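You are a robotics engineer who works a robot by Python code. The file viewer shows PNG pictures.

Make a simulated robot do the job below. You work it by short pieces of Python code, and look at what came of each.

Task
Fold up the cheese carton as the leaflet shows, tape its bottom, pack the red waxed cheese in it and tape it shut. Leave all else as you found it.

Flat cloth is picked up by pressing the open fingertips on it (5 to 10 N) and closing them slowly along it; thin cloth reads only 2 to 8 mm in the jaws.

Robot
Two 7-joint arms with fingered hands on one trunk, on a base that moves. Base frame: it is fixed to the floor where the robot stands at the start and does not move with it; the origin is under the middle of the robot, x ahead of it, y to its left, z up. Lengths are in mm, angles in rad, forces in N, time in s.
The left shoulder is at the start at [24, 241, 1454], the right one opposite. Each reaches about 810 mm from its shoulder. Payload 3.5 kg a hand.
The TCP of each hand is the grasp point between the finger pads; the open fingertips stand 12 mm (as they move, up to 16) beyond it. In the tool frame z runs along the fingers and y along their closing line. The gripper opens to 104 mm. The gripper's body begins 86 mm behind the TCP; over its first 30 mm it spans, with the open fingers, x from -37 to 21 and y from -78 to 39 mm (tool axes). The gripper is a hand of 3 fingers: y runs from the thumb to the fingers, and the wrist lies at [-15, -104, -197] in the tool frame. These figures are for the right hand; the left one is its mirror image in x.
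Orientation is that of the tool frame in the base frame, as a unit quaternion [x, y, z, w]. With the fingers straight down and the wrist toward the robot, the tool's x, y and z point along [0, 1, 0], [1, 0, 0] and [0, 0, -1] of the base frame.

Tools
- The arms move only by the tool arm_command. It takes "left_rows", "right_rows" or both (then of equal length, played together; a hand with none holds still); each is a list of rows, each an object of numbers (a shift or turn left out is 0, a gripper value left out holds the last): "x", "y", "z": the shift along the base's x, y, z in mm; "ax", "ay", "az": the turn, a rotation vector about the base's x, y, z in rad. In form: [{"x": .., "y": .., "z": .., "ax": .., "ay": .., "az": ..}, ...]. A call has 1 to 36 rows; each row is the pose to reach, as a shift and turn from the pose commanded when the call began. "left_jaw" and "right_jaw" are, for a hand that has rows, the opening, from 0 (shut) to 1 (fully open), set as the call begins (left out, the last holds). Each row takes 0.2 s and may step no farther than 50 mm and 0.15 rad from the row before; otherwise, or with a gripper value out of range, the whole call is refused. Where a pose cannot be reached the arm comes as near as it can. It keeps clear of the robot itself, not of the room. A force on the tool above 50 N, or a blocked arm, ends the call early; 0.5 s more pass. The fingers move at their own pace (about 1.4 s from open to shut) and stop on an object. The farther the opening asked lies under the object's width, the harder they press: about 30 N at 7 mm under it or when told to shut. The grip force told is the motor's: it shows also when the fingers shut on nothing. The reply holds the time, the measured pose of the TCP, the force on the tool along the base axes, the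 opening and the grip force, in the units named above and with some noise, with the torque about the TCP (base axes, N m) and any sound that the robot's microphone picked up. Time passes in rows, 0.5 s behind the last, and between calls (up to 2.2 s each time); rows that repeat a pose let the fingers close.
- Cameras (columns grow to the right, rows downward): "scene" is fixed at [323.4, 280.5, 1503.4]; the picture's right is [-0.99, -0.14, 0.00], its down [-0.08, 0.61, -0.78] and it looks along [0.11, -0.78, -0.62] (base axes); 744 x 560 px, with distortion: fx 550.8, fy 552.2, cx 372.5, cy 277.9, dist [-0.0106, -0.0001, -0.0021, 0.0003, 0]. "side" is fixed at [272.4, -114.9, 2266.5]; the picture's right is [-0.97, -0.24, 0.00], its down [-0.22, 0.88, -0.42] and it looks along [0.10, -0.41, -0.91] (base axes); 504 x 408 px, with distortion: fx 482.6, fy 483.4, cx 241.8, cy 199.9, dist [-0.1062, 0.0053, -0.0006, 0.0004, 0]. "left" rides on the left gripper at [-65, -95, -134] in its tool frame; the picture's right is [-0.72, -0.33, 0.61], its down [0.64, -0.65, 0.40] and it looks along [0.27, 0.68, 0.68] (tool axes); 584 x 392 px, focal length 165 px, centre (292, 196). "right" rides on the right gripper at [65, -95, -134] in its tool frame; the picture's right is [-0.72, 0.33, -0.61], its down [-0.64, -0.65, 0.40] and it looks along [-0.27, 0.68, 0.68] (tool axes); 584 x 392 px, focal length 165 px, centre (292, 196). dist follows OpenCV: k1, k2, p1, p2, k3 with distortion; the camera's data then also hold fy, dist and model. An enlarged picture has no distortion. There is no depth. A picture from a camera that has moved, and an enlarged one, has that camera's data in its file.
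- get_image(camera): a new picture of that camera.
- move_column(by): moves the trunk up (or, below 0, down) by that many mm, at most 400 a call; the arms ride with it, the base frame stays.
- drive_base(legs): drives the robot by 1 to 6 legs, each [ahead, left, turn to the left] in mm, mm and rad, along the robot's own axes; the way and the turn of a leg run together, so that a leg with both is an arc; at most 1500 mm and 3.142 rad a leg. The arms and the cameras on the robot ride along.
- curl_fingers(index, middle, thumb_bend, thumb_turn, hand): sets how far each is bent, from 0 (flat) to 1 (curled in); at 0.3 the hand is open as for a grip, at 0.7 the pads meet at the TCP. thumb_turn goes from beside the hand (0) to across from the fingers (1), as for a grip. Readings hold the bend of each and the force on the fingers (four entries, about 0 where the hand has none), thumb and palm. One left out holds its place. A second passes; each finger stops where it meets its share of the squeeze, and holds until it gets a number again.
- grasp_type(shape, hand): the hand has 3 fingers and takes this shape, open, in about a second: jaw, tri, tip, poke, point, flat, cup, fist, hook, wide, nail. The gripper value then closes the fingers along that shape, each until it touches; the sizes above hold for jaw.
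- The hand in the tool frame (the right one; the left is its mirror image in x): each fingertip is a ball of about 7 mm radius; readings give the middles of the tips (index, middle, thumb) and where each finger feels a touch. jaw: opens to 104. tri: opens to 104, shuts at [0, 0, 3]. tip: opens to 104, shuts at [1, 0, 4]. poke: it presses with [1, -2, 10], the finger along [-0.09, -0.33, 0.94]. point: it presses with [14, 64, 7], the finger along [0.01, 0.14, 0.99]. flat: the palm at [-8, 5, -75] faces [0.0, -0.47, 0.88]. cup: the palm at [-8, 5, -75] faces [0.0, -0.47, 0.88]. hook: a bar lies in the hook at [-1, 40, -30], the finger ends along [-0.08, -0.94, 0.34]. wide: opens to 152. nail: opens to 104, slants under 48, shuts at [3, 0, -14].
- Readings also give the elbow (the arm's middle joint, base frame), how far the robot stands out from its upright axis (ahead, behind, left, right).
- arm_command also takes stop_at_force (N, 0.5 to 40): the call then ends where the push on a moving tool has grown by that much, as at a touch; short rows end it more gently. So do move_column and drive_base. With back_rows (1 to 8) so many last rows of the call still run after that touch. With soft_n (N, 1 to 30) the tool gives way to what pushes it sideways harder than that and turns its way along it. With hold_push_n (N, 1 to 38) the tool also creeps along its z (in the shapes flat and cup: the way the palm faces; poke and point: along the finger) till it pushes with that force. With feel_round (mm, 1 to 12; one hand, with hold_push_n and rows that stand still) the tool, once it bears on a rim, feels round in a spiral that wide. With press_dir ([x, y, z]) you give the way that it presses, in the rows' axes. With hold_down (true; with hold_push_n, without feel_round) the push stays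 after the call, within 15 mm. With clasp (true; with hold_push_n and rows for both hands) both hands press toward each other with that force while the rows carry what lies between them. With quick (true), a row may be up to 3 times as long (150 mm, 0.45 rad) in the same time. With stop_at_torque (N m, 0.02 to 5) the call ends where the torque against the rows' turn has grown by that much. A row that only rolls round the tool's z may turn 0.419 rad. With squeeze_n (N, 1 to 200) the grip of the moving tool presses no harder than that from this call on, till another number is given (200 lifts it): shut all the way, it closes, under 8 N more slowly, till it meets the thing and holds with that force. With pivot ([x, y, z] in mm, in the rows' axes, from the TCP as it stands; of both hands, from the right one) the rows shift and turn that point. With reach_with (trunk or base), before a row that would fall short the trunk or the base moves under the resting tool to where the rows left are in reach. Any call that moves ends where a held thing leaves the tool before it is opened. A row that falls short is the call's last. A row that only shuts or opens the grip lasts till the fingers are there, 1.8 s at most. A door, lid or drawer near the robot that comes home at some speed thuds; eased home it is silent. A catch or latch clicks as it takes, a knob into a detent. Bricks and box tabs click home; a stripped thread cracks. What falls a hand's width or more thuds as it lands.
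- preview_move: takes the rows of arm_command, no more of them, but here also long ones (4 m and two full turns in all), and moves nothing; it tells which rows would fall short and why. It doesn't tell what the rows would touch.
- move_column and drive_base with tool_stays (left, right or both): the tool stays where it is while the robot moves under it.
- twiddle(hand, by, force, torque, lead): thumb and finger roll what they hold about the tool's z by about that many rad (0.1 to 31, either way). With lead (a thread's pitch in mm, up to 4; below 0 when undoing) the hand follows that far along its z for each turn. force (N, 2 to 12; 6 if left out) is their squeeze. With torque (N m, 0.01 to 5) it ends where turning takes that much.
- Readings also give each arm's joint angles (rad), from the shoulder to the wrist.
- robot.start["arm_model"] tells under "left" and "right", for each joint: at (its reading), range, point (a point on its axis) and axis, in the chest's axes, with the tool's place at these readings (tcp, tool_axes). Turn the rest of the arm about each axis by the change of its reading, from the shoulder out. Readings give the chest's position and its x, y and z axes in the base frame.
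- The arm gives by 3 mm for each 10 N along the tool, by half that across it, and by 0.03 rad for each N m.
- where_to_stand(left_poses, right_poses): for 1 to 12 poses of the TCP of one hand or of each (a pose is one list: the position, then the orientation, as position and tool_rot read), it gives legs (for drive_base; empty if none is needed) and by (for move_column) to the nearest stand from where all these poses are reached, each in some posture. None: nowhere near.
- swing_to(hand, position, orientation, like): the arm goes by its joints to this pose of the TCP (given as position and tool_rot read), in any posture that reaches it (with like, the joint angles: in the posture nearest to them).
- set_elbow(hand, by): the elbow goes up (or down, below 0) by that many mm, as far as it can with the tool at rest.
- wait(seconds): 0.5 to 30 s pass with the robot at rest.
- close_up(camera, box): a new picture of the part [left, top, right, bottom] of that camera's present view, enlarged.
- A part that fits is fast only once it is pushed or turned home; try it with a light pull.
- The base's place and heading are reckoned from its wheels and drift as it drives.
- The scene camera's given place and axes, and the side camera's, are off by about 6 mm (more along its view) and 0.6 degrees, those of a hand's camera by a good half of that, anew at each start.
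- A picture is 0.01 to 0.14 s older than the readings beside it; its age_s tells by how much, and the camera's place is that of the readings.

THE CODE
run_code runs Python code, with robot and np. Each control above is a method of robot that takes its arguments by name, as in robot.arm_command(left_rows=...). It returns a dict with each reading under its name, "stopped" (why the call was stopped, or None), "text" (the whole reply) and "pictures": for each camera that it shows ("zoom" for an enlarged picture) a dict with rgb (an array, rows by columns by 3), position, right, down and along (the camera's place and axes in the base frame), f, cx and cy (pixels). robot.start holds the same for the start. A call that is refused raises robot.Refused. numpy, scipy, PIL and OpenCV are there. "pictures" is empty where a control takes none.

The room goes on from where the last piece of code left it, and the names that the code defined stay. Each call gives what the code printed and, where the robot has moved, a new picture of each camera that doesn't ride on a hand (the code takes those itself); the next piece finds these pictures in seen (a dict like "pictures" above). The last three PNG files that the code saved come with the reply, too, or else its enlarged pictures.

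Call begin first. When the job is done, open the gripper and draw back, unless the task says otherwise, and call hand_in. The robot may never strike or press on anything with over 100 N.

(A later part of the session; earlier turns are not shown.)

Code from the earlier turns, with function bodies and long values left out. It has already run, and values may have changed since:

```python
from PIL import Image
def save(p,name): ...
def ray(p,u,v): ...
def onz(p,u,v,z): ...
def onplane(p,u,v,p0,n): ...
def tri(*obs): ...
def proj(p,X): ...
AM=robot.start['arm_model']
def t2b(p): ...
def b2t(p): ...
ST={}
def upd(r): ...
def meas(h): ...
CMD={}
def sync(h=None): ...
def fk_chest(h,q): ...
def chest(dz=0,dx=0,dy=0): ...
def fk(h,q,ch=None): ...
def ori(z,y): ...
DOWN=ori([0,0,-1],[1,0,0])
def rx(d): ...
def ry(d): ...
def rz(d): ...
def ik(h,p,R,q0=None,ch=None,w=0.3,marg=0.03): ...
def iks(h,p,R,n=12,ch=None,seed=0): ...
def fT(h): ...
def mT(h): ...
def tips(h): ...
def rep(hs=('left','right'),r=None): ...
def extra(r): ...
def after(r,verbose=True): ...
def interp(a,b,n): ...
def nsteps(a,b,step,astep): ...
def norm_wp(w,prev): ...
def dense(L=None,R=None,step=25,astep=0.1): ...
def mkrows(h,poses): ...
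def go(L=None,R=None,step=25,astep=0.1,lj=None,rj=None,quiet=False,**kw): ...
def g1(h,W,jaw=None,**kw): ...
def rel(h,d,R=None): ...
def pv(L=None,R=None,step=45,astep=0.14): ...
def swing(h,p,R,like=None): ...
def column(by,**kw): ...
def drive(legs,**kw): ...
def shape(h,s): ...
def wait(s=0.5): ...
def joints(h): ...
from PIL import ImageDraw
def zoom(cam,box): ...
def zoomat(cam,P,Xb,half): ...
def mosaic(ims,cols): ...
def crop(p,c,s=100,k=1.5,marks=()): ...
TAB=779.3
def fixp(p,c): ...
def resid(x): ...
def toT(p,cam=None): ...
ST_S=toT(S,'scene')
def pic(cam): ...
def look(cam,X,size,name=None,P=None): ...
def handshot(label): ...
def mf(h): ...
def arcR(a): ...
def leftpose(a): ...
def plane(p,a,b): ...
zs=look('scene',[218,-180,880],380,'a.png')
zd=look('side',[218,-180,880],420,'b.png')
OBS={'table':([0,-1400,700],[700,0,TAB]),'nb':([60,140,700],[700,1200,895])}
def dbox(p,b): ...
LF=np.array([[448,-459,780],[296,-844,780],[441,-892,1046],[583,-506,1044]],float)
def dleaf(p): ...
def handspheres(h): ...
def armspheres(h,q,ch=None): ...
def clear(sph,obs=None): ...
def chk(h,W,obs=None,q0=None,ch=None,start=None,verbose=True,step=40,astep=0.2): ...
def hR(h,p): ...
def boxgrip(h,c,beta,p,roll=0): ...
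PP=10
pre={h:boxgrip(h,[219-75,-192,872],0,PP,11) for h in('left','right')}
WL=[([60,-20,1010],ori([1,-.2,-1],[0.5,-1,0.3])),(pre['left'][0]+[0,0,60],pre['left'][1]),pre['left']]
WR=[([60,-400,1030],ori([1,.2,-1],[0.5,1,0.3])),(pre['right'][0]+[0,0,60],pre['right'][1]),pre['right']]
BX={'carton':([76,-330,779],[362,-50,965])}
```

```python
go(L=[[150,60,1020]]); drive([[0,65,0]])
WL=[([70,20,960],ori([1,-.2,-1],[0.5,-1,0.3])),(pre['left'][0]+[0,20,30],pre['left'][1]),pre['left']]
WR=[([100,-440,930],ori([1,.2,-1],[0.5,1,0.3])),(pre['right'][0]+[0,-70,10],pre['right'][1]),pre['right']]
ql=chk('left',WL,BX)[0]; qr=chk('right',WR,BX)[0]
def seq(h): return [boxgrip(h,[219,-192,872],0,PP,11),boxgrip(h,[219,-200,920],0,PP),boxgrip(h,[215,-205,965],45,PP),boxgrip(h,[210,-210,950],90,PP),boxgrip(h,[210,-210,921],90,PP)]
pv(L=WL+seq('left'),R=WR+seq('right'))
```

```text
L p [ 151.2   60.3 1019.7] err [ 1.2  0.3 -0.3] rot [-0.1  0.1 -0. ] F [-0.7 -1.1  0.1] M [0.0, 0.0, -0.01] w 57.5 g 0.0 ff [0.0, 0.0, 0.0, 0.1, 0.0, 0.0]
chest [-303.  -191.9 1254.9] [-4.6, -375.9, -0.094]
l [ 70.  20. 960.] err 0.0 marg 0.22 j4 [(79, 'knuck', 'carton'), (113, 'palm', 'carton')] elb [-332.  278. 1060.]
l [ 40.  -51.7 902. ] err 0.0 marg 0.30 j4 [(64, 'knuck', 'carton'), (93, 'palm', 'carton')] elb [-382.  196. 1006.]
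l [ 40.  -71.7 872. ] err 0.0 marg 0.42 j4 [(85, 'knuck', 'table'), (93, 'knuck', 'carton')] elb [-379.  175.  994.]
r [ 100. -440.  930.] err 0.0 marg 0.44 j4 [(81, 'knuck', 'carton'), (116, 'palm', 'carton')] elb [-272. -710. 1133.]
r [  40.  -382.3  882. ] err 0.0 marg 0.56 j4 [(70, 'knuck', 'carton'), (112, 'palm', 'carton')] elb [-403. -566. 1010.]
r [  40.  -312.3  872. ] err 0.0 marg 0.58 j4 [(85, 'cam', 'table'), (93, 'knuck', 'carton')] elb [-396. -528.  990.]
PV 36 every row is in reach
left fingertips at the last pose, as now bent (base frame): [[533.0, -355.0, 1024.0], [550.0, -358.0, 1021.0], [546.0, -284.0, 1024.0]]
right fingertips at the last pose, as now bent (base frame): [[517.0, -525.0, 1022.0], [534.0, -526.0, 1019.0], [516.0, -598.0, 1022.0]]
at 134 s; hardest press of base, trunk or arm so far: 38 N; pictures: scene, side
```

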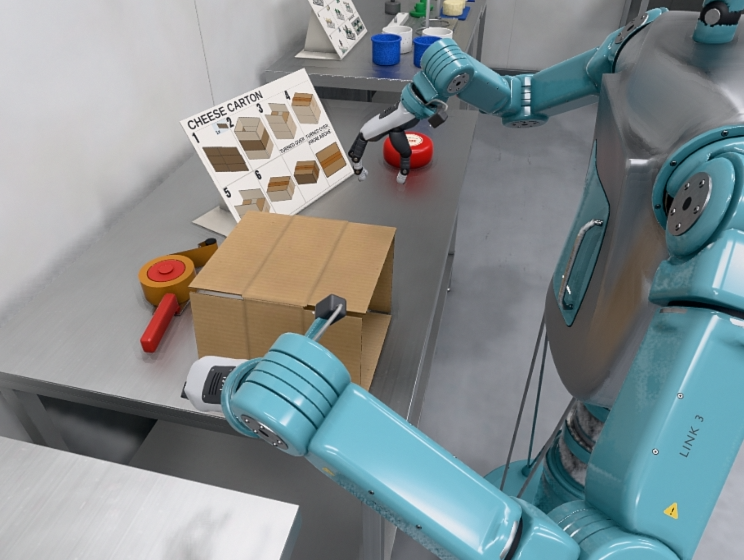

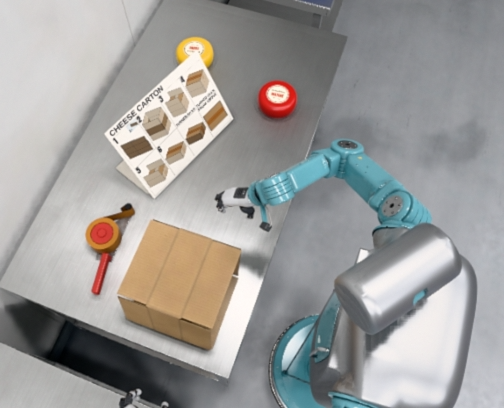

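```python
go(L=WL,R=WR,step=25,lj=0.45,rj=0.45); wait(.5); joints('left'); joints('right')
zl=look('left',[85,-72,872],200,'a.png'); zr=look('right',[85,-312,872],200,'b.png'); zs=look('scene',[90,-190,880],300,'c.png')
```

```text
L p [ 38.3 -74.9 874. ] err [-1.7 -3.2  2. ] rot [ 0.2 -0.6  0.2] F [-0.6  0.8 -0.2] M [-0.0, 0.02, -0.04] w 46.6 g 0.0 ff [0.0, 0.1, 0.1, 0.0, 0.0, 0.1]
R p [  39.2 -314.6  873.9] err [-0.8 -2.3  1.9] rot [ 0.  -0.2  0. ] F [1.1 0.2 0.1] M [0.01, 0.05, 0.01] w 46.2 g 0.1 ff [0.1, 0.0, 0.0, 0.1, 0.1, 0.1]
left [-0.37, 0.48, -0.46, 2.1, 0.22, -0.15, -1.68] margin [0.78, 0.88, 2.1, 0.41, 2.64, 1.86, 1.32] elbow [-380.9  169.2  998.3]
right [-0.42, 0.32, -0.29, 1.94, -0.86, 0.34, -0.37] margin [0.73, 0.72, 2.27, 0.57, 2.01, 1.67, 2.63] elbow [-399.9 -527.   988.3]
at 141 s; hardest press of base, trunk or arm so far: 38 N; pictures: scene, side, a.png, b.png, c.png
```

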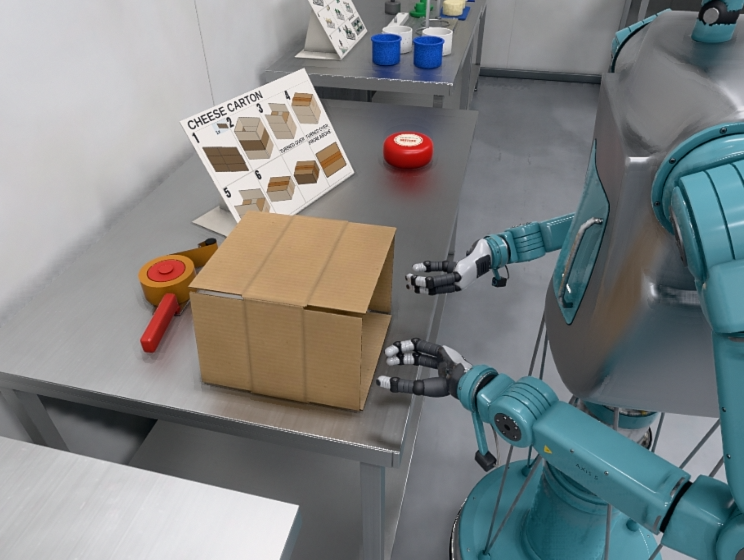

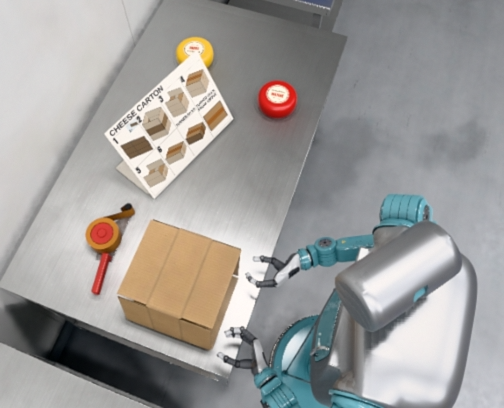

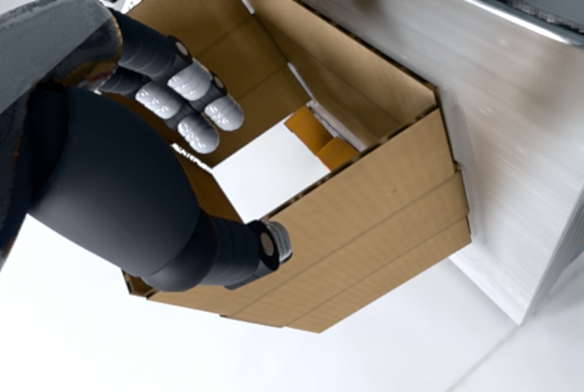

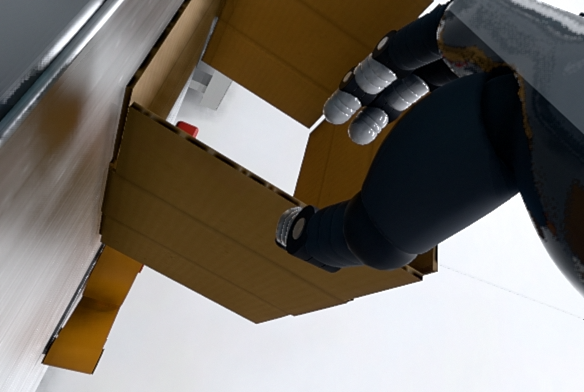

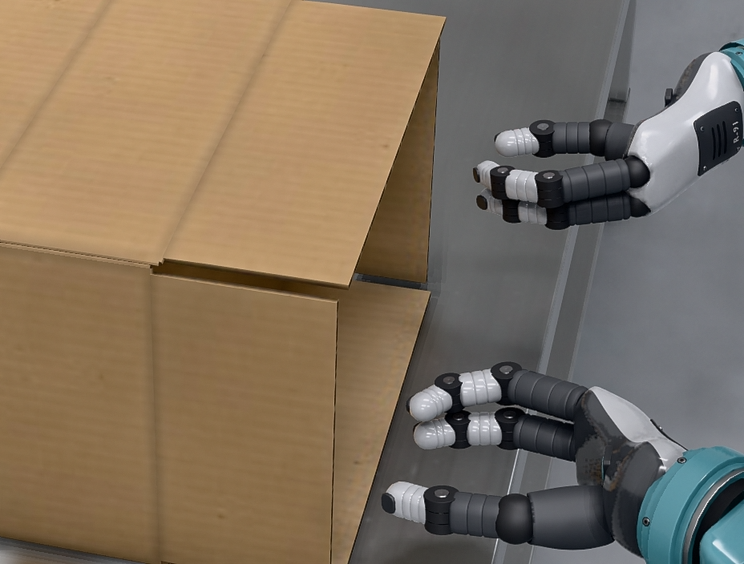

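```python
print('L bot',onplane(zl,437,105,[82,0,0],[1,0,0]),'R bot',onplane(zr,131,103,[82,0,0],[1,0,0]),'R top',onplane(zr,422,276,[82,0,0],[1,0,0]))
def overlay(z,pts=(),lines=(),name='a.png',hands=()):
    im=Image.fromarray(z['rgb']); d=ImageDraw.Draw(im)
    for h in hands:
        for X in tips(h):
            u,v=proj(z,X); r=7*z['f']/((X-z['position'])@z['along']); d.ellipse([u-r,v-r,u+r,v+r],outline=(0,255,0))
    for X in pts:
        u,v=proj(z,X); d.line([u-5,v,u+5,v],fill=(255,0,255)); d.line([u,v-5,u,v+5],fill=(255,0,255))
    for L in lines: d.line([tuple(proj(z,X)) for X in L],fill=(0,255,255))
    im.save(name); return im
overlay(look('scene',[40,-190,872],280),hands=('left','right'))
```

```text
L bot [ 82.  -54.8 791.2] R bot [  82.  -299.5  784. ] R top [  82.  -328.7  952.5]
at 141 s; hardest press of base, trunk or arm so far: 38 N; pictures: a.png
```

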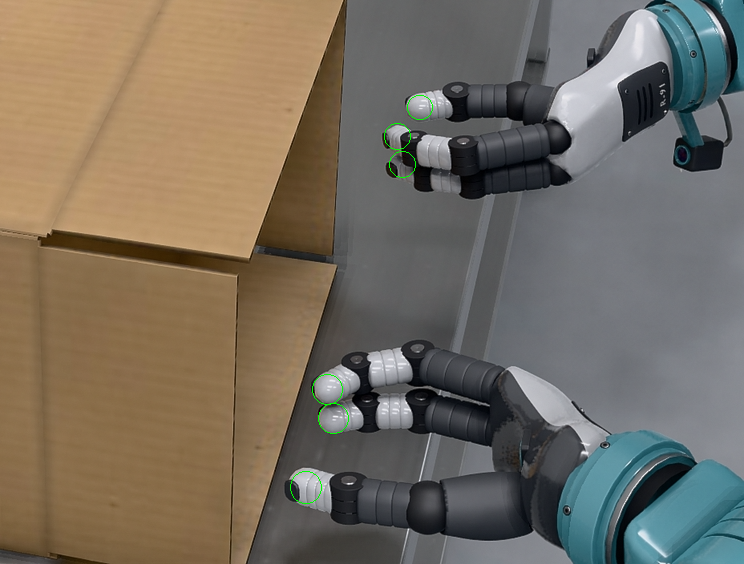

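```python
gl=boxgrip('left',[219,-192,872],0,PP,11); gr=boxgrip('right',[219,-192,872],0,PP,11)
go(L=[gl],R=[gr],step=10,stop_at_force=4)
go(L=[None]*3,R=[None]*3,lj=0.15,rj=0.15,squeeze_n=10)
go(L=[None]*6,R=[None]*6,lj=0,rj=0,squeeze_n=10); wait(.5); rep(); print(ST['left_fingertips'],ST['right_fingertips'])
zs=look('scene',[150,-190,880],330,'a.png')
```

```text
L p [114.6 -74.3 873.4] err [-0.4 -2.6  1.4] rot [ 0.1 -0.5  0.1] F [ 0.6 -0.8 -0.6] M [-0.01, 0.01, -0.03] w 46.6 g 0.0 ff [0.1, 0.1, 0.1, 0.0, 0.0, 0.0]
R p [ 113.9 -315.5  871.9] err [-1.1 -3.2 -0.1] rot [ 0.1 -0.1  0.1] F [ 0.1  0.7 -0.2] M [-0.03, -0.02, -0.01] w 46.2 g 0.1 ff [0.0, 0.0, 0.0, 0.0, 0.0, 0.0]
L p [114.5 -74.2 873.4] err [-0.5 -2.5  1.4] rot [ 0.1 -0.5  0.1] F [-1.  0.  0.] M [-0.03, 0.01, -0.02] w 13.7 g 0.1 ff [0.0, 0.0, 0.1, 0.0, 0.1, 0.1]
R p [ 113.7 -315.6  872. ] err [-1.3 -3.3  0. ] rot [ 0.1 -0.1  0.1] F [ 0.3  0.5 -0.4] M [0.02, -0.02, 0.02] w 15.0 g 0.1 ff [0.0, 0.1, 0.0, 0.0, 0.0, 0.0]
L p [114.6 -74.2 873.3] err [-0.4 -2.5  1.3] rot [ 0.1 -0.5  0.1] F [0.2 0.8 0.2] M [0.02, 0.02, -0.01] w 0.3 g 9.6 ff [6.2, 2.2, 0.0, 0.1, 8.4, 0.0]
R p [ 113.7 -315.7  872. ] err [-1.3 -3.4  0. ] rot [ 0.1 -0.1  0.1] F [ 0.9  0.3 -0.2] M [-0.03, -0.0, 0.03] w 2.0 g 10.0 ff [4.9, 3.4, 0.1, 0.0, 8.7, 0.1]
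L p [114.6 -74.2 873.3] err [-0.4 -2.5  1.3] rot [ 0.1 -0.5  0.1] F [-0.1 -0.2  0.5] M [0.01, 0.04, 0.02] w 0.3 g 10.2 ff [6.2, 2.1, 0.1, 0.0, 8.3, 0.1]
R p [ 113.7 -315.7  872. ] err [-1.3 -3.4  0. ] rot [ 0.1 -0.1  0.1] F [-0.6 -0.4  0.5] M [-0.02, -0.01, 0.02] w 2.0 g 9.9 ff [4.8, 3.5, 0.0, 0.0, 8.6, 0.0]
[[-4.4, 4.8, 4.7], [11.3, 6.5, 2.5], [0.2, -8.3, 2.9]] [[5.5, 6.2, 3.4], [-10.9, 6.0, 4.5], [-0.2, -7.5, 2.3]]
at 149 s; hardest press of base, trunk or arm so far: 38 N; pictures: scene, side, a.png
```

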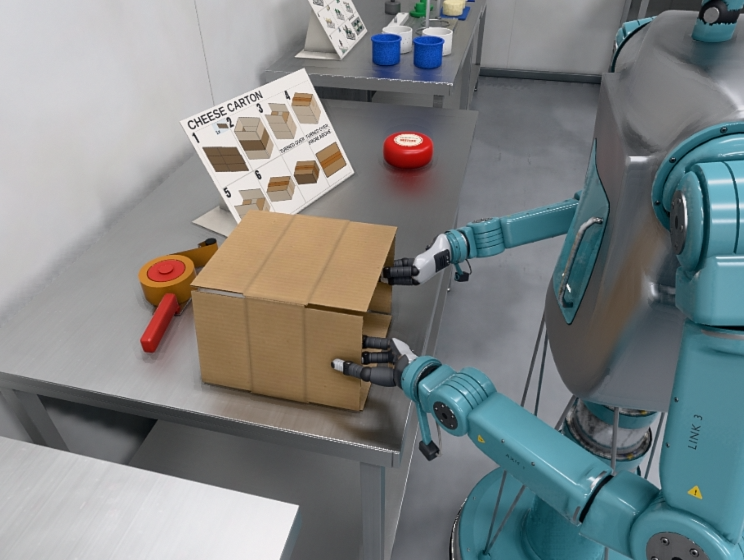

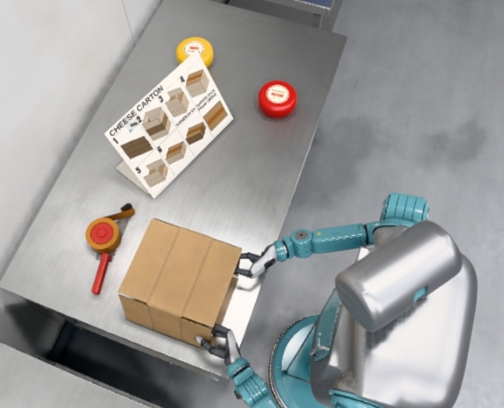

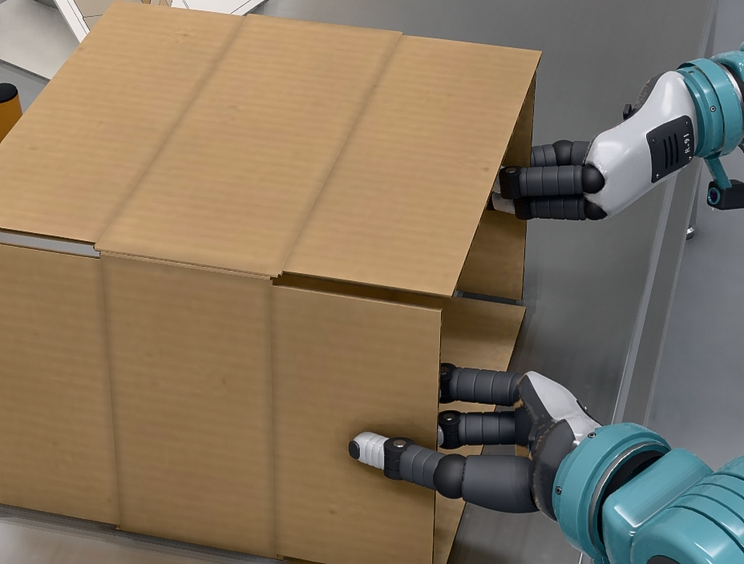

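```python
def both(c,b,roll=0): return boxgrip('left',c,b,PP,roll),boxgrip('right',c,b,PP,roll)
W=[both([219,-192,895],0,6),both([217,-196,945],20,0),both([215,-200,968],45,0)]
go(L=[w[0] for w in W],R=[w[1] for w in W],step=10,astep=0.06); wait(.5); rep()
zs=look('scene',[200,-190,960],420,'a.png')
```

```text
L p [ 140.   -81.5 1042.5] err [-1.5 -1.8  1. ] rot [ 0.2 -0.2  0.2] F [-0.5  0.3  0.4] M [-0.01, 0.07, -0.01] w 0.3 g 9.8 ff [5.7, 2.7, 0.0, 0.0, 8.8, 0.0]
R p [ 140.6 -321.8 1042.3] err [-0.9 -1.5  0.8] rot [ 0.2  0.4 -0.1] F [ 0.3 -1.9  0.3] M [0.01, 0.01, -0.04] w 2.0 g 10.4 ff [5.8, 2.0, 0.0, 0.0, 8.4, 0.0]
L p [ 140.1  -81.5 1042.5] err [-1.4 -1.8  1. ] rot [ 0.2 -0.2  0.2] F [-0.4  0.2 -0.6] M [-0.0, 0.03, -0.03] w 0.3 g 10.2 ff [5.7, 2.8, 0.1, 0.0, 8.9, 0.1]
R p [ 140.7 -321.7 1042.7] err [-0.8 -1.4  1.2] rot [ 0.2  0.3 -0.2] F [-0.8 -1.1  0.1] M [0.05, 0.04, -0.01] w 2.0 g 10.1 ff [5.8, 2.0, 0.0, 0.0, 8.4, 0.0]
at 154 s; hardest press of base, trunk or arm so far: 38 N; pictures: scene, side, a.png
```

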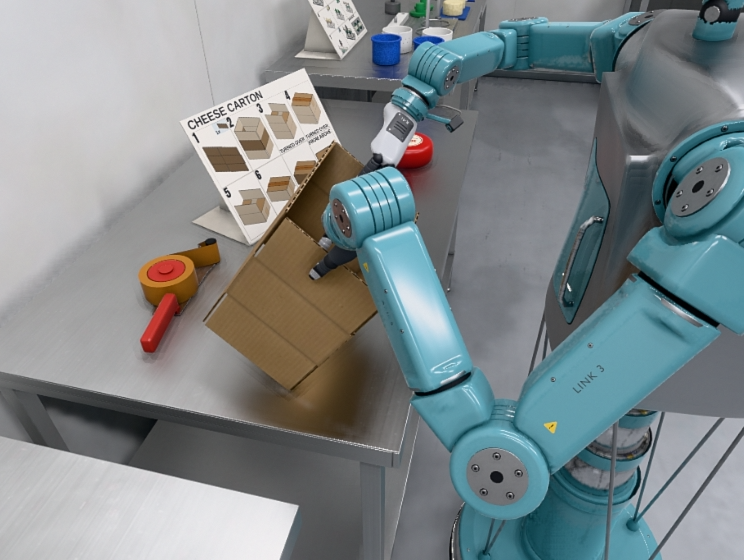

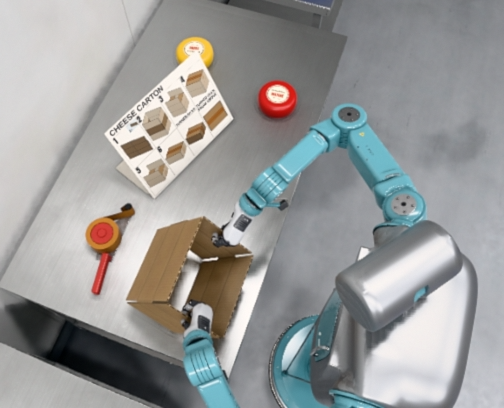

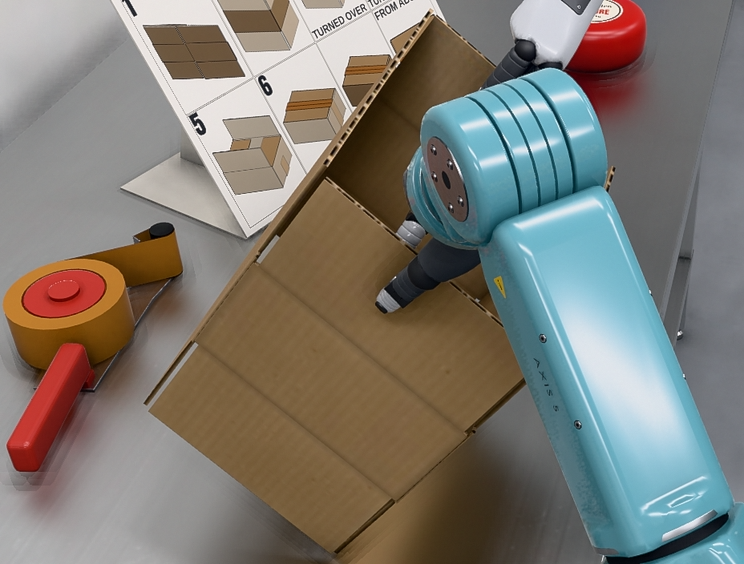

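```python
W=[both([212,-205,960],70,0),both([210,-210,938],90,0)]
go(L=[w[0] for w in W],R=[w[1] for w in W],step=10,astep=0.06); wait(.5); rep(); joints('left'); joints('right')
zs=look('scene',[210,-210,940],420,'a.png'); zd=look('side',[210,-210,1000],380,'b.png')
```

```text
L p [ 208.8  -92.9 1044.6] err [-1.2 -3.2  2.6] rot [ 0.  -0.3  0.1] F [ 0.1  0.3 -0.5] M [0.0, 0.0, 0.0] w 0.3 g 9.8 ff [5.1, 3.2, 0.1, 0.0, 8.9, 0.0]
R p [ 208.4 -331.8 1041.5] err [-1.6 -1.5 -0.5] rot [ 0.2  0.  -0. ] F [-0.1 -1.2 -0.8] M [-0.0, 0.02, -0.03] w 2.0 g 10.5 ff [5.6, 2.5, 0.1, 0.0, 8.5, 0.1]
L p [ 208.8  -92.5 1044.4] err [-1.2 -2.8  2.4] rot [ 0.1 -0.7  0.2] F [ 0.3 -0.6 -0.2] M [0.0, -0.01, 0.0] w 0.3 g 10.3 ff [5.4, 3.5, 0.0, 0.0, 8.6, 0.0]
R p [ 208.4 -331.8 1041.7] err [-1.6 -1.5 -0.3] rot [ 0.1 -0.1 -0. ] F [-0.5 -0.2 -0.7] M [0.03, -0.03, -0.03] w 2.0 g 10.4 ff [5.8, 2.7, 0.2, 0.0, 8.1, 0.0]
left [1.23, 0.18, -0.53, 0.97, 1.28, -1.8, -0.96] margin [1.74, 0.58, 2.04, 0.94, 1.58, 0.2, 2.04] elbow [  -0.8   82.1 1150. ]
right [1.5, 0.45, -1.28, 0.97, 1.97, -1.48, -1.02] margin [1.47, 0.85, 1.28, 0.94, 0.89, 0.53, 1.98] elbow [  -2.1 -542.2 1216.9]
at 158 s; hardest press of base, trunk or arm so far: 38 N; pictures: scene, side, a.png, b.png
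```

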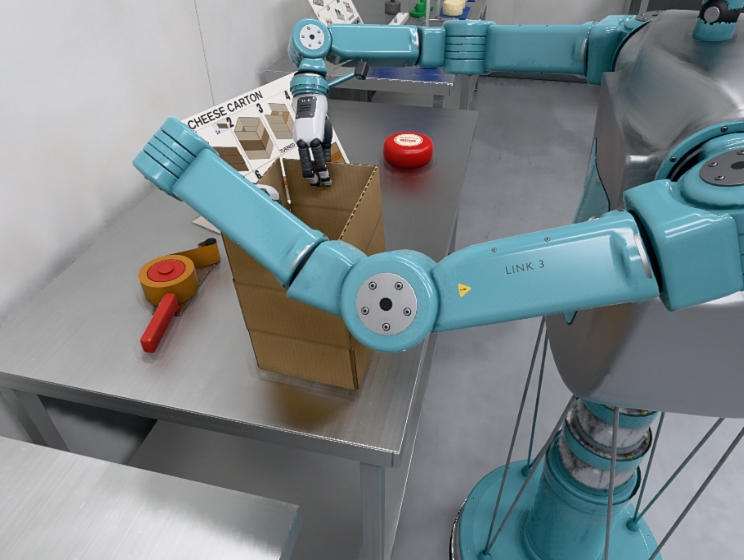

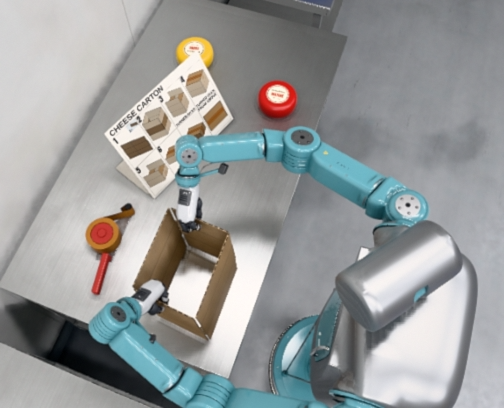

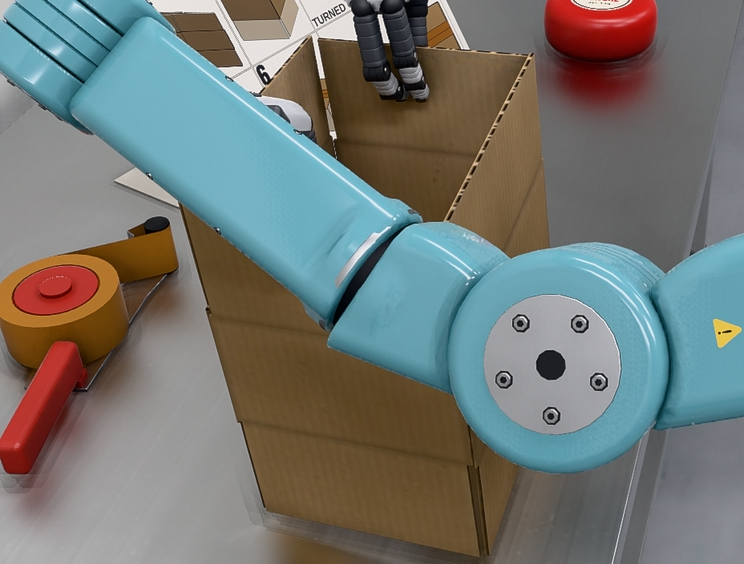

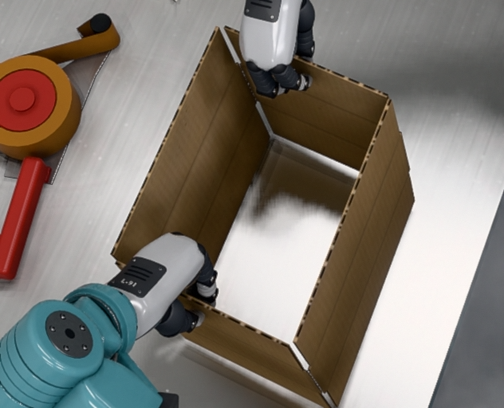

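```python
def quad(z,uv,h):
    P=np.array([onz(z,u,v,h) for u,v in uv]); n=len(P)
    print(P[:,:2].round(1).tolist(),'centre',P.mean(0)); print(' sides',[(round(float(np.linalg.norm(P[(i+1)%n]-P[i])),1),round(float(np.degrees(np.arctan2(*(P[(i+1)%n]-P[i])[1::-1]))),1)) for i in range(n)]); return P
quad(zd,[(219,27),(388,96),(293,344),(111,255)],1079)
W=[both([205,-215,938],90,-28),both([205,-215,938],90,0)]
pv(L=[w[0] for w in W],R=[w[1] for w in W])
for roll in(-10,-20,-28,-14,0):
    w=both([205,-215,938],90,roll); go(L=[w[0]],R=[w[1]],step=10,astep=0.06,quiet=True); wait(.5); print(roll,np.round(mT('left'),2).tolist(),np.round(mT('right'),2).tolist(),mf('left'),mf('right'))
    if roll==-28: look('side',[210,-210,1000],380,'a.png')
w=both([205,-215,912],90,0); go(L=[w[0]],R=[w[1]],step=2,stop_at_force=2.5); wait(.5); print(mf('left'),mf('right'))
```

```text
[[289.6, -335.9], [115.5, -324.6], [112.5, -85.9], [291.6, -103.4]] centre [ 202.3 -212.5 1079. ]
 sides [(174.5, 176.3), (238.7, 90.7), (179.9, -5.6), (232.5, -90.5)]
PV 8 every row is in reach
left fingertips at the last pose, as now bent (base frame): [[532.0, -330.0, 1040.0], [547.0, -333.0, 1038.0], [539.0, -318.0, 1040.0]]
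right fingertips at the last pose, as now bent (base frame): [[509.0, -559.0, 1039.0], [526.0, -561.0, 1037.0], [513.0, -573.0, 1040.0]]
-10 [0.02, -0.02, -0.06] [0.0, -0.01, -0.04] [-0.2  0.4 -0.4] [ 0.2 -0.8 -0.2]
-20 [-0.03, -0.05, -0.05] [0.01, -0.01, -0.05] [-0.6  0.4 -0.4] [ 0.4  0.3 -0.4]
-28 [-0.01, -0.04, -0.1] [0.01, -0.01, -0.08] [-0.7 -0.4 -0.7] [ 1.  -0.  -0.9]
-14 [-0.02, -0.05, -0.02] [0.01, 0.02, -0.03] [-0.4  0.5 -0.6] [ 0.3 -0.3 -0.5]
0 [0.0, 0.0, 0.02] [-0.04, -0.04, -0.02] [ 0.  -0.  -0.6] [ 0.1 -0.  -0.2]
  !! stopped in row 9 (right hand): the force on the tool changed by as much as was asked; the commanded pose now lies on the row's line, as far along as the tool got
  STOPPED stopped in row 9 (right hand): the force on the tool changed by as much as was asked; the commanded pose now lies on the row's line, as far along as the tool got
L p [ 204.3  -97.6 1028. ] err [0. 0. 0.] rot [0. 0. 0.] F [-0.8 -0.3 -1.7] M [-0.01, -0.01, 0.0] w 0.7 g 10.1 ff [4.8, 4.3, 0.1, 0.0, 8.8, 0.0]
R p [ 203.7 -339.2 1029.3] err [0. 0. 0.] rot [0. 0. 0.] F [0.1 0.1 0.4] M [-0.02, -0.02, 0.01] w 2.2 g 10.1 ff [4.7, 3.4, 0.0, 0.0, 8.0, 0.0]
[-0.1 -0.1 -0.7] [-0.   0.3  0.1]
at 169 s; hardest press of base, trunk or arm so far: 38 N; pictures: scene, side, a.png
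```

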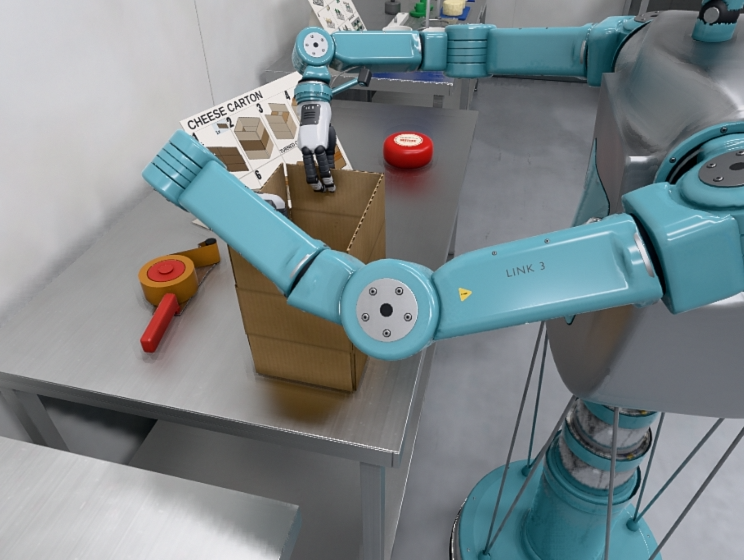

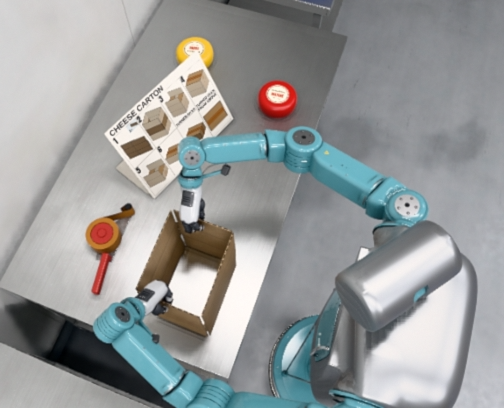

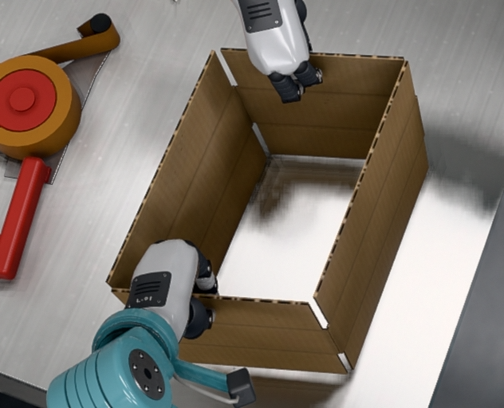

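```python
go(L=[rel('left',[0,0,-3])],R=[rel('right',[0,0,-3.5])],step=1); wait(1); print(mf('left'),mf('right'))
go(L=[None]*4,R=[None]*4,lj=0.3,rj=0.3,quiet=True)
go(L=[rel('left',[0,0,75])],R=[rel('right',[0,0,75])],step=12)
WL=[([170,30,1120],ry(-20)*rz(-50)*DOWN)]; WR=[([170,-460,1120],ry(-20)*rz(50)*DOWN)]
pv(L=WL,R=WR); go(L=WL,R=WR)
zs=look('scene',[210,-210,940],420,'a.png'); zd=look('side',[210,-210,1000],380,'b.png')
```

```text
L p [ 203.4  -97.1 1026.4] err [-0.8  0.4  1.4] rot [0. 0. 0.] F [ 0.2  0.2 -0.8] M [0.01, -0.01, -0.02] w 0.7 g 9.6 ff [4.6, 4.1, 0.1, 0.0, 9.2, 0.1]
R p [ 203.7 -337.4 1027.6] err [0.  1.8 1.8] rot [0. 0. 0.] F [-0.8 -0.9  2.6] M [0.0, -0.03, 0.01] w 2.2 g 9.6 ff [4.8, 3.5, 0.0, 0.1, 8.4, 0.0]
[-0.4  0.4 -0.2] [-0.9 -0.3  2.8]
L p [ 203.2  -98.1 1101. ] err [-1.1 -0.5  1. ] rot [0.  0.  0.2] F [-1.3 -0.2 -0.3] M [0.01, -0.02, 0.05] w 31.0 g 0.1 ff [0.0, 0.0, 0.1, 0.0, 0.0, 0.0]
R p [ 204.1 -337.8 1099.9] err [ 0.5  1.5 -0.9] rot [ 0.1  0.  -0.1] F [0.3 0.  0. ] M [0.01, 0.02, 0.0] w 31.2 g 0.1 ff [0.0, 0.0, 0.0, 0.1, 0.0, 0.0]
PV 7 every row is in reach
left fingertips at the last pose, as now bent (base frame): [[525.0, -218.0, 1121.0], [538.0, -208.0, 1125.0], [505.0, -177.0, 1113.0]]
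right fingertips at the last pose, as now bent (base frame): [[482.0, -663.0, 1119.0], [493.0, -675.0, 1124.0], [455.0, -699.0, 1112.0]]
L p [ 170.1   31.2 1121.2] err [0.1 1.2 1.2] rot [ 0.1 -0.2  0.1] F [ 0.6  0.3 -0.3] M [-0.0, 0.02, -0.02] w 31.0 g 0.1 ff [0.0, 0.1, 0.1, 0.1, 0.1, 0.0]
R p [ 170.7 -459.9 1120. ] err [0.7 0.1 0. ] rot [ 0.5  0.1 -0.1] F [ 0.2  0.  -0.1] M [0.01, -0.02, 0.01] w 31.2 g 0.0 ff [0.0, 0.1, 0.0, 0.0, 0.1, 0.0]
at 177 s; hardest press of base, trunk or arm so far: 38 N; pictures: scene, side, a.png, b.png
```

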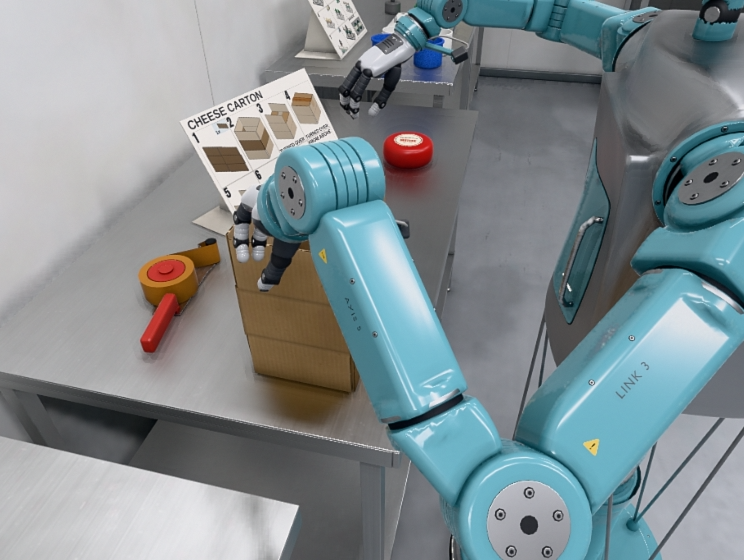

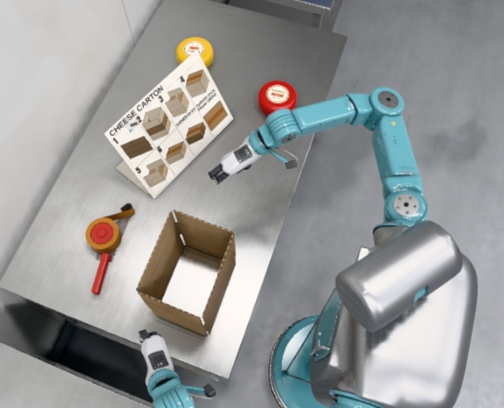

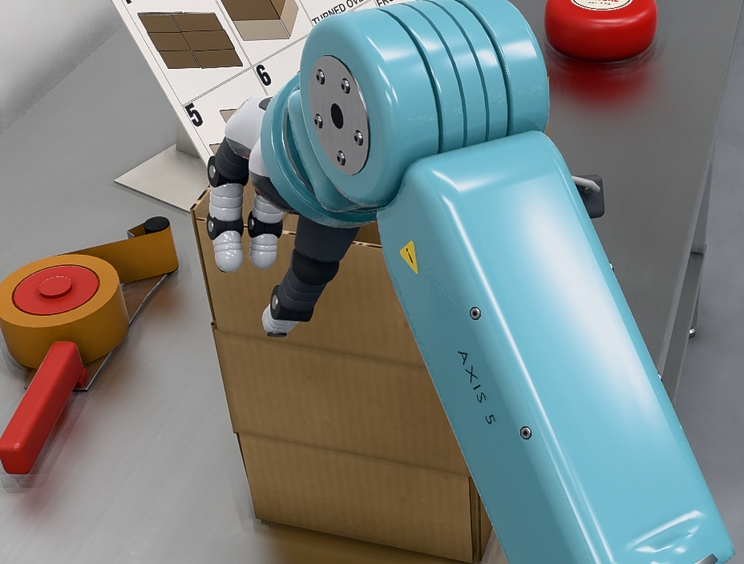

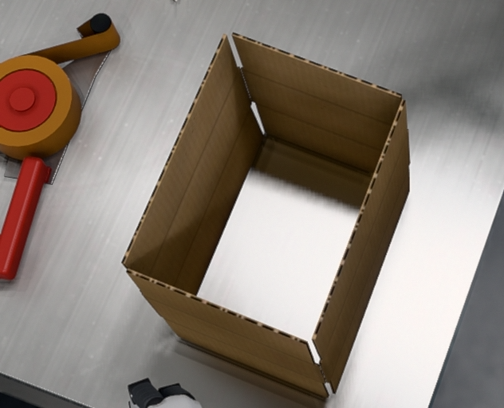

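```python
def seg(z,a,b,h,n=''):
    A,B=onz(z,*a,h),onz(z,*b,h); d=B-A; print(n,A[:2],B[:2],'mid',(A+B)[:2]/2,'len %.1f ang %.1f'%(np.linalg.norm(d),np.degrees(np.arctan2(d[1],d[0])))); return A,B
seg(zd,(225,37),(123,264),1062,'far'); seg(zd,(404,100),(314,340),1062,'near'); seg(zd,(401,95),(233,34),1059,'right'); seg(zd,(309,342),(128,271),1059,'left')
print(tri((zs,191,210),(zd,123,264)), tri((zs,255,519),(zd,180,337)),tri((zs,482,562),(zd,333,396)))
print(onplane(zs,216,328,[0,-96,0],[0,1,0]),onplane(zs,236,431,[0,-96,0],[0,1,0]),onplane(zs,255,519,[0,-96,0],[0,1,0]))
```

```text
far [ 285.4 -334.4] [ 283.4 -102.4] mid [ 284.4 -218.4] len 232.0 ang 90.5
near [ 102.9 -331.9] [ 99.4 -97.8] mid [ 101.2 -214.8] len 234.1 ang 90.8
right [ 107.7 -336.7] [ 280.3 -340.9] mid [ 194.  -338.8] len 172.7 ang -1.4
left [103.3 -95.2] [277.4 -98.7] mid [190.4 -96.9] len 174.1 ang -1.1
(array([ 283.8, -102. , 1063. ]), [0.7, 0.7]) (array([277.5, -95.7, 783.5]), [1.3, 1.3]) (array([ 99.2, -94.6, 783.2]), [1.2, 1.2])
[279.9 -96.  972. ] [280.4 -96.  876. ] [279.2 -96.  782.8]
at 177 s; hardest press of base, trunk or arm so far: 38 N; pictures: none, as the robot has not moved
```

```python
BC=np.array([192.4,-217.8]); ZH=972.
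def flap_pose(h,g,c,half,zh,r=62,off=10,lean=None,yaw=75,dx=0):
    s=1 if h=='left' else -1; gr=np.radians(g)
    if lean is None: lean=np.interp(g,[0,45,90,120],[35,28,15,8])
    R=rx(-s*lean)*rz(-s*yaw)*DOWN
    inw=r*np.sin(gr)-off*np.cos(gr); up=r*np.cos(gr)+off*np.sin(gr)
    ball=np.array([c[0]+dx,c[1]+s*(half-inw),zh+up])
    return (ball-R.apply([0,0,3.5]),R)
def ep(h,g,**k): return flap_pose(h,g,BC,121,ZH,dx=(-2 if h=='left' else 2),**k)
BX={'far':([282,-336,779],[287,-100,1064]),'near':([98,-334,779],[104,-96,1064]),'body':([100,-340,779],[286,-95,972])}
for h in('left','right'): chk(h,[ep(h,0,off=40),ep(h,0),ep(h,45),ep(h,90),ep(h,108)],BX)
pv(L=[ep('left',g) for g in(0,45,90,108)],R=[ep('right',g) for g in(0,45,90,108)])
go(L=[None]*5,R=[None]*5,lj=0.0,rj=0.0,squeeze_n=10,quiet=True)
go(L=[ep('left',0,off=45)],R=[ep('right',0,off=45)],step=15)
go(L=[ep('left',0,off=20)],R=[ep('right',0,off=20)],step=8); print(tips('left'),tips('right'))
zd=look('side',[200,-215,1020],420,'a.png')
```

```text
l [ 190.4  -54.8 1036.9] err 0.0 marg 0.60 j6 [(99, 'knuck', 'far'), (103, 'knuck', 'near')] elb [ -89.  170. 1058.]
l [ 190.4  -84.8 1036.9] err 0.0 marg 0.64 j6 [(85, 'knuck', 'far'), (91, 'knuck', 'near')] elb [ -85.  157. 1054.]
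l [ 190.4 -131.9 1026. ] err 0.0 marg 0.69 j6 [(73, 'knuck', 'far'), (76, 'palm', 'far')] elb [ -72.  137. 1057.]
l [ 190.4 -157.9  985.4] err 0.0 marg 0.69 j6 [(31, 'cam', 'near'), (57, 'w3', 'near')] elb [ -58.  117. 1063.]
l [ 190.4 -158.2  965.8] err 0.0 marg 0.69 j2 [(17, 'cam', 'near'), (52, 'camarm', 'near')] elb [ -57.  113. 1064.]
r [ 194.4 -380.8 1036.9] err 0.0 marg 0.51 j5 [(96, 'knuck', 'far'), (109, 'knuck', 'near')] elb [ -90. -645. 1143.]
r [ 194.4 -350.8 1036.9] err 0.0 marg 0.55 j5 [(81, 'knuck', 'far'), (96, 'knuck', 'near')] elb [ -84. -637. 1140.]
r [ 194.4 -303.7 1026. ] err 0.0 marg 0.72 j5 [(69, 'knuck', 'far'), (72, 'palm', 'far')] elb [ -65. -621. 1148.]
r [ 194.4 -277.7  985.4] err 0.0 marg 0.97 j5 [(36, 'cam', 'near'), (57, 'knuck', 'far')] elb [ -42. -597. 1159.]
r [ 194.4 -277.4  965.8] err 0.0 marg 1.03 j2 [(22, 'cam', 'near'), (55, 'knuck', 'body')] elb [ -37. -590. 1160.]
PV 11 every row is in reach
left fingertips at the last pose, as now bent (base frame): [[516.0, -409.0, 967.0], [533.0, -406.0, 966.0], [514.0, -363.0, 960.0]]
right fingertips at the last pose, as now bent (base frame): [[514.0, -480.0, 966.0], [530.0, -486.0, 965.0], [504.0, -524.0, 958.0]]
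L p [ 190.6  -50.3 1036.1] err [ 0.2 -0.5 -0.8] rot [-0.5 -0.1  0.1] F [ 0.2 -0.3  0.7] M [-0.0, 0.01, -0.01] w 0.0 g 10.0 ff [0.0, 0.1, 0.0, 0.0, 0.1, 0.1]
R p [ 194.9 -385.3 1035.6] err [ 0.5  0.5 -1.3] rot [0.3 0.3 0.1] F [-0.4 -0.1 -0.4] M [0.02, -0.02, 0.02] w 0.1 g 10.2 ff [0.0, 0.1, 0.0, 0.0, 0.0, 0.1]
L p [ 189.8  -74.7 1038. ] err [-0.6  0.   1.1] rot [-0.2 -0.   0.3] F [-0.3  0.4  0.4] M [-0.03, -0.01, 0.03] w 0.0 g 10.2 ff [0.1, 0.1, 0.0, 0.0, 0.0, 0.1]
R p [ 194.9 -359.6 1035.7] err [ 0.5  1.2 -1.2] rot [ 0.2  0.3 -0.1] F [-0.1  0.1 -0.1] M [-0.06, 0.01, -0.02] w 0.1 g 9.7 ff [0.1, 0.1, 0.0, 0.0, 0.0, 0.0]
[[ 185.5  -81.6 1038.2]
 [ 200.6  -75.8 1035.7]
 [ 188.8  -73.5 1033.9]] [[ 189.1 -353.3 1035.3]
 [ 205.9 -359.2 1032.9]
 [ 195.3 -362.  1031.9]]
at 184 s; hardest press of base, trunk or arm so far: 38 N; pictures: scene, side, a.png
```

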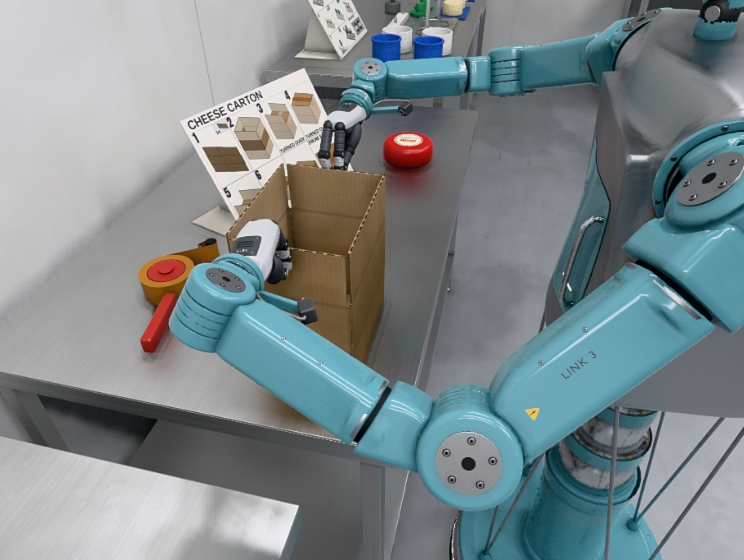

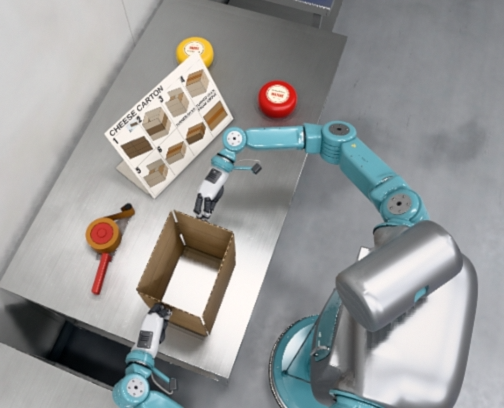

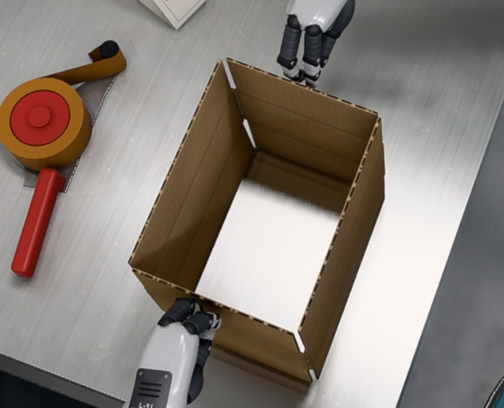

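```python
for g in(0,12,25,38,50,62):
    go(L=[ep('left',g)],R=[ep('right',g)],step=4,astep=0.05,quiet=True); wait(.6)
    print(g,mf('left'),mf('right'),ST['left_finger forces'],ST['right_finger forces'])
    if max(np.linalg.norm(mf('left')),np.linalg.norm(mf('right')))>14: break
zd=look('side',[200,-215,1020],420,'a.png')
```

```text
0 [-0.1  1.  -0.6] [ 0.2 -1.  -0.4] [0.0, 0.0, 0.0, 0.1, 0.0, 0.1] [0.1, 0.9, 0.0, 0.1, 0.1, 0.0]
12 [-0.7  3.5 -0.2] [ 0.6 -3.4  0.7] [0.0, 0.1, 0.0, 0.0, 0.0, 0.1] [0.0, 1.4, 0.0, 0.0, 0.0, 0.0]
25 [-0.2  4.8  0.3] [ 0.4 -4.3  0.1] [0.1, 0.0, 0.0, 0.1, 0.1, 0.0] [0.0, 0.9, 0.0, 0.0, 0.1, 0.0]
38 [-0.   3.9  1.7] [ 0.1 -4.7  0.9] [0.0, 0.0, 0.1, 0.1, 0.1, 0.0] [0.0, 0.0, 0.1, 0.0, 0.0, 0.0]
50 [-0.1  3.6  1.4] [ 0.5 -3.5  1.8] [0.0, 0.1, 0.0, 0.0, 0.0, 0.0] [0.0, 0.1, 0.0, 0.1, 0.0, 0.0]
62 [-0.1  3.   1.8] [ 0.3 -3.4  2.2] [0.0, 0.0, 0.0, 0.0, 0.1, 0.1] [0.0, 0.0, 0.1, 0.1, 0.0, 0.1]
at 195 s; hardest press of base, trunk or arm so far: 38 N; pictures: scene, side, a.png
```

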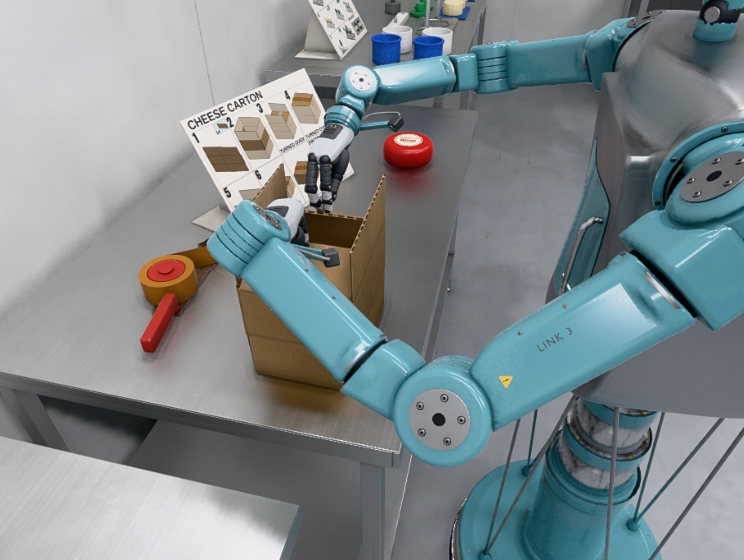

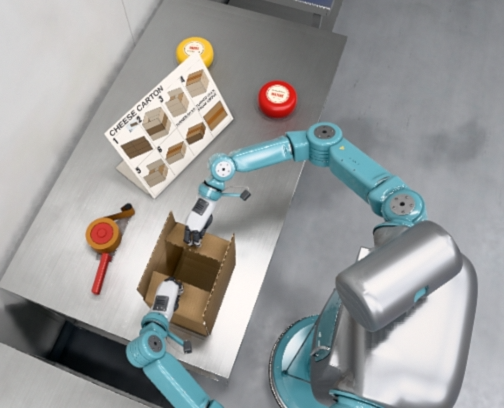

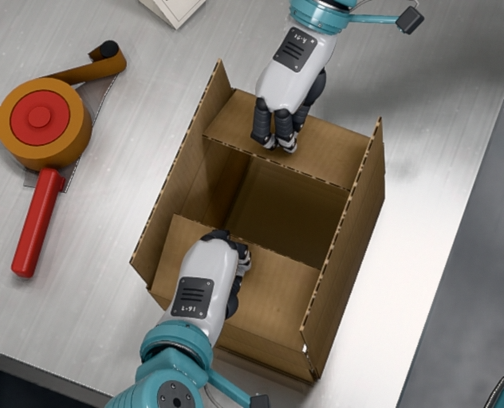

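```python
for g in(75,88,98,108,98,90,82,74):
    go(L=[ep('left',g)],R=[ep('right',g)],step=4,astep=0.05,quiet=True); wait(.6)
    print(g,mf('left'),mf('right'),ST['left_finger forces'],ST['right_finger forces'])
    if g==108: look('side',[200,-215,1020],420,'b.png'); look('scene',[200,-215,980],330,'c.png')
    if max(np.linalg.norm(mf('left')),np.linalg.norm(mf('right')))>14: break
zd=look('side',[200,-215,1020],420,'a.png')
```

```text
75 [-0.1  2.6  2.8] [-1.  -2.7  4.1] [0.0, 0.0, 0.1, 0.0, 0.0, 0.0] [0.1, 0.1, 0.2, 0.1, 0.1, 0.0]
88 [0.8 3.5 4.6] [-1.5 -4.1  7.1] [0.1, 0.0, 0.1, 0.0, 0.0, 0.0] [0.0, 0.0, 0.0, 0.0, 18.3, 0.1]
98 [0.2 1.8 3.5] [-0.  -1.   3.5] [0.0, 0.1, 0.0, 0.1, 0.0, 0.0] [0.0, 0.0, 0.0, 0.1, 0.0, 0.0]
108 [0.6 0.  3.2] [-0.1 -0.4  3.6] [0.0, 0.1, 0.0, 0.0, 0.0, 0.0] [0.0, 0.0, 0.0, 0.0, 0.0, 0.1]
98 [ 0.6 -0.7  1.9] [-0.1  0.7  2.1] [0.0, 0.1, 0.1, 0.0, 0.0, 0.0] [0.1, 0.1, 0.0, 0.0, 0.0, 0.0]
90 [0.3 0.2 1.6] [ 0.1 -0.9  1. ] [0.0, 0.0, 0.1, 0.0, 0.1, 0.0] [0.0, 0.0, 0.0, 0.0, 0.0, 0.0]
82 [ 0.  -0.3  0.5] [-0.2  0.3  0.8] [0.1, 0.0, 0.1, 0.1, 0.0, 0.0] [0.0, 0.0, 0.0, 0.0, 0.0, 0.0]
74 [0.3 0.  0.1] [-0.   0.   0.1] [0.1, 0.0, 0.0, 0.0, 0.0, 0.0] [0.1, 0.0, 0.0, 0.0, 0.1, 0.0]
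at 208 s; hardest press of base, trunk or arm so far: 38 N; pictures: scene, side, b.png, c.png, a.png
```

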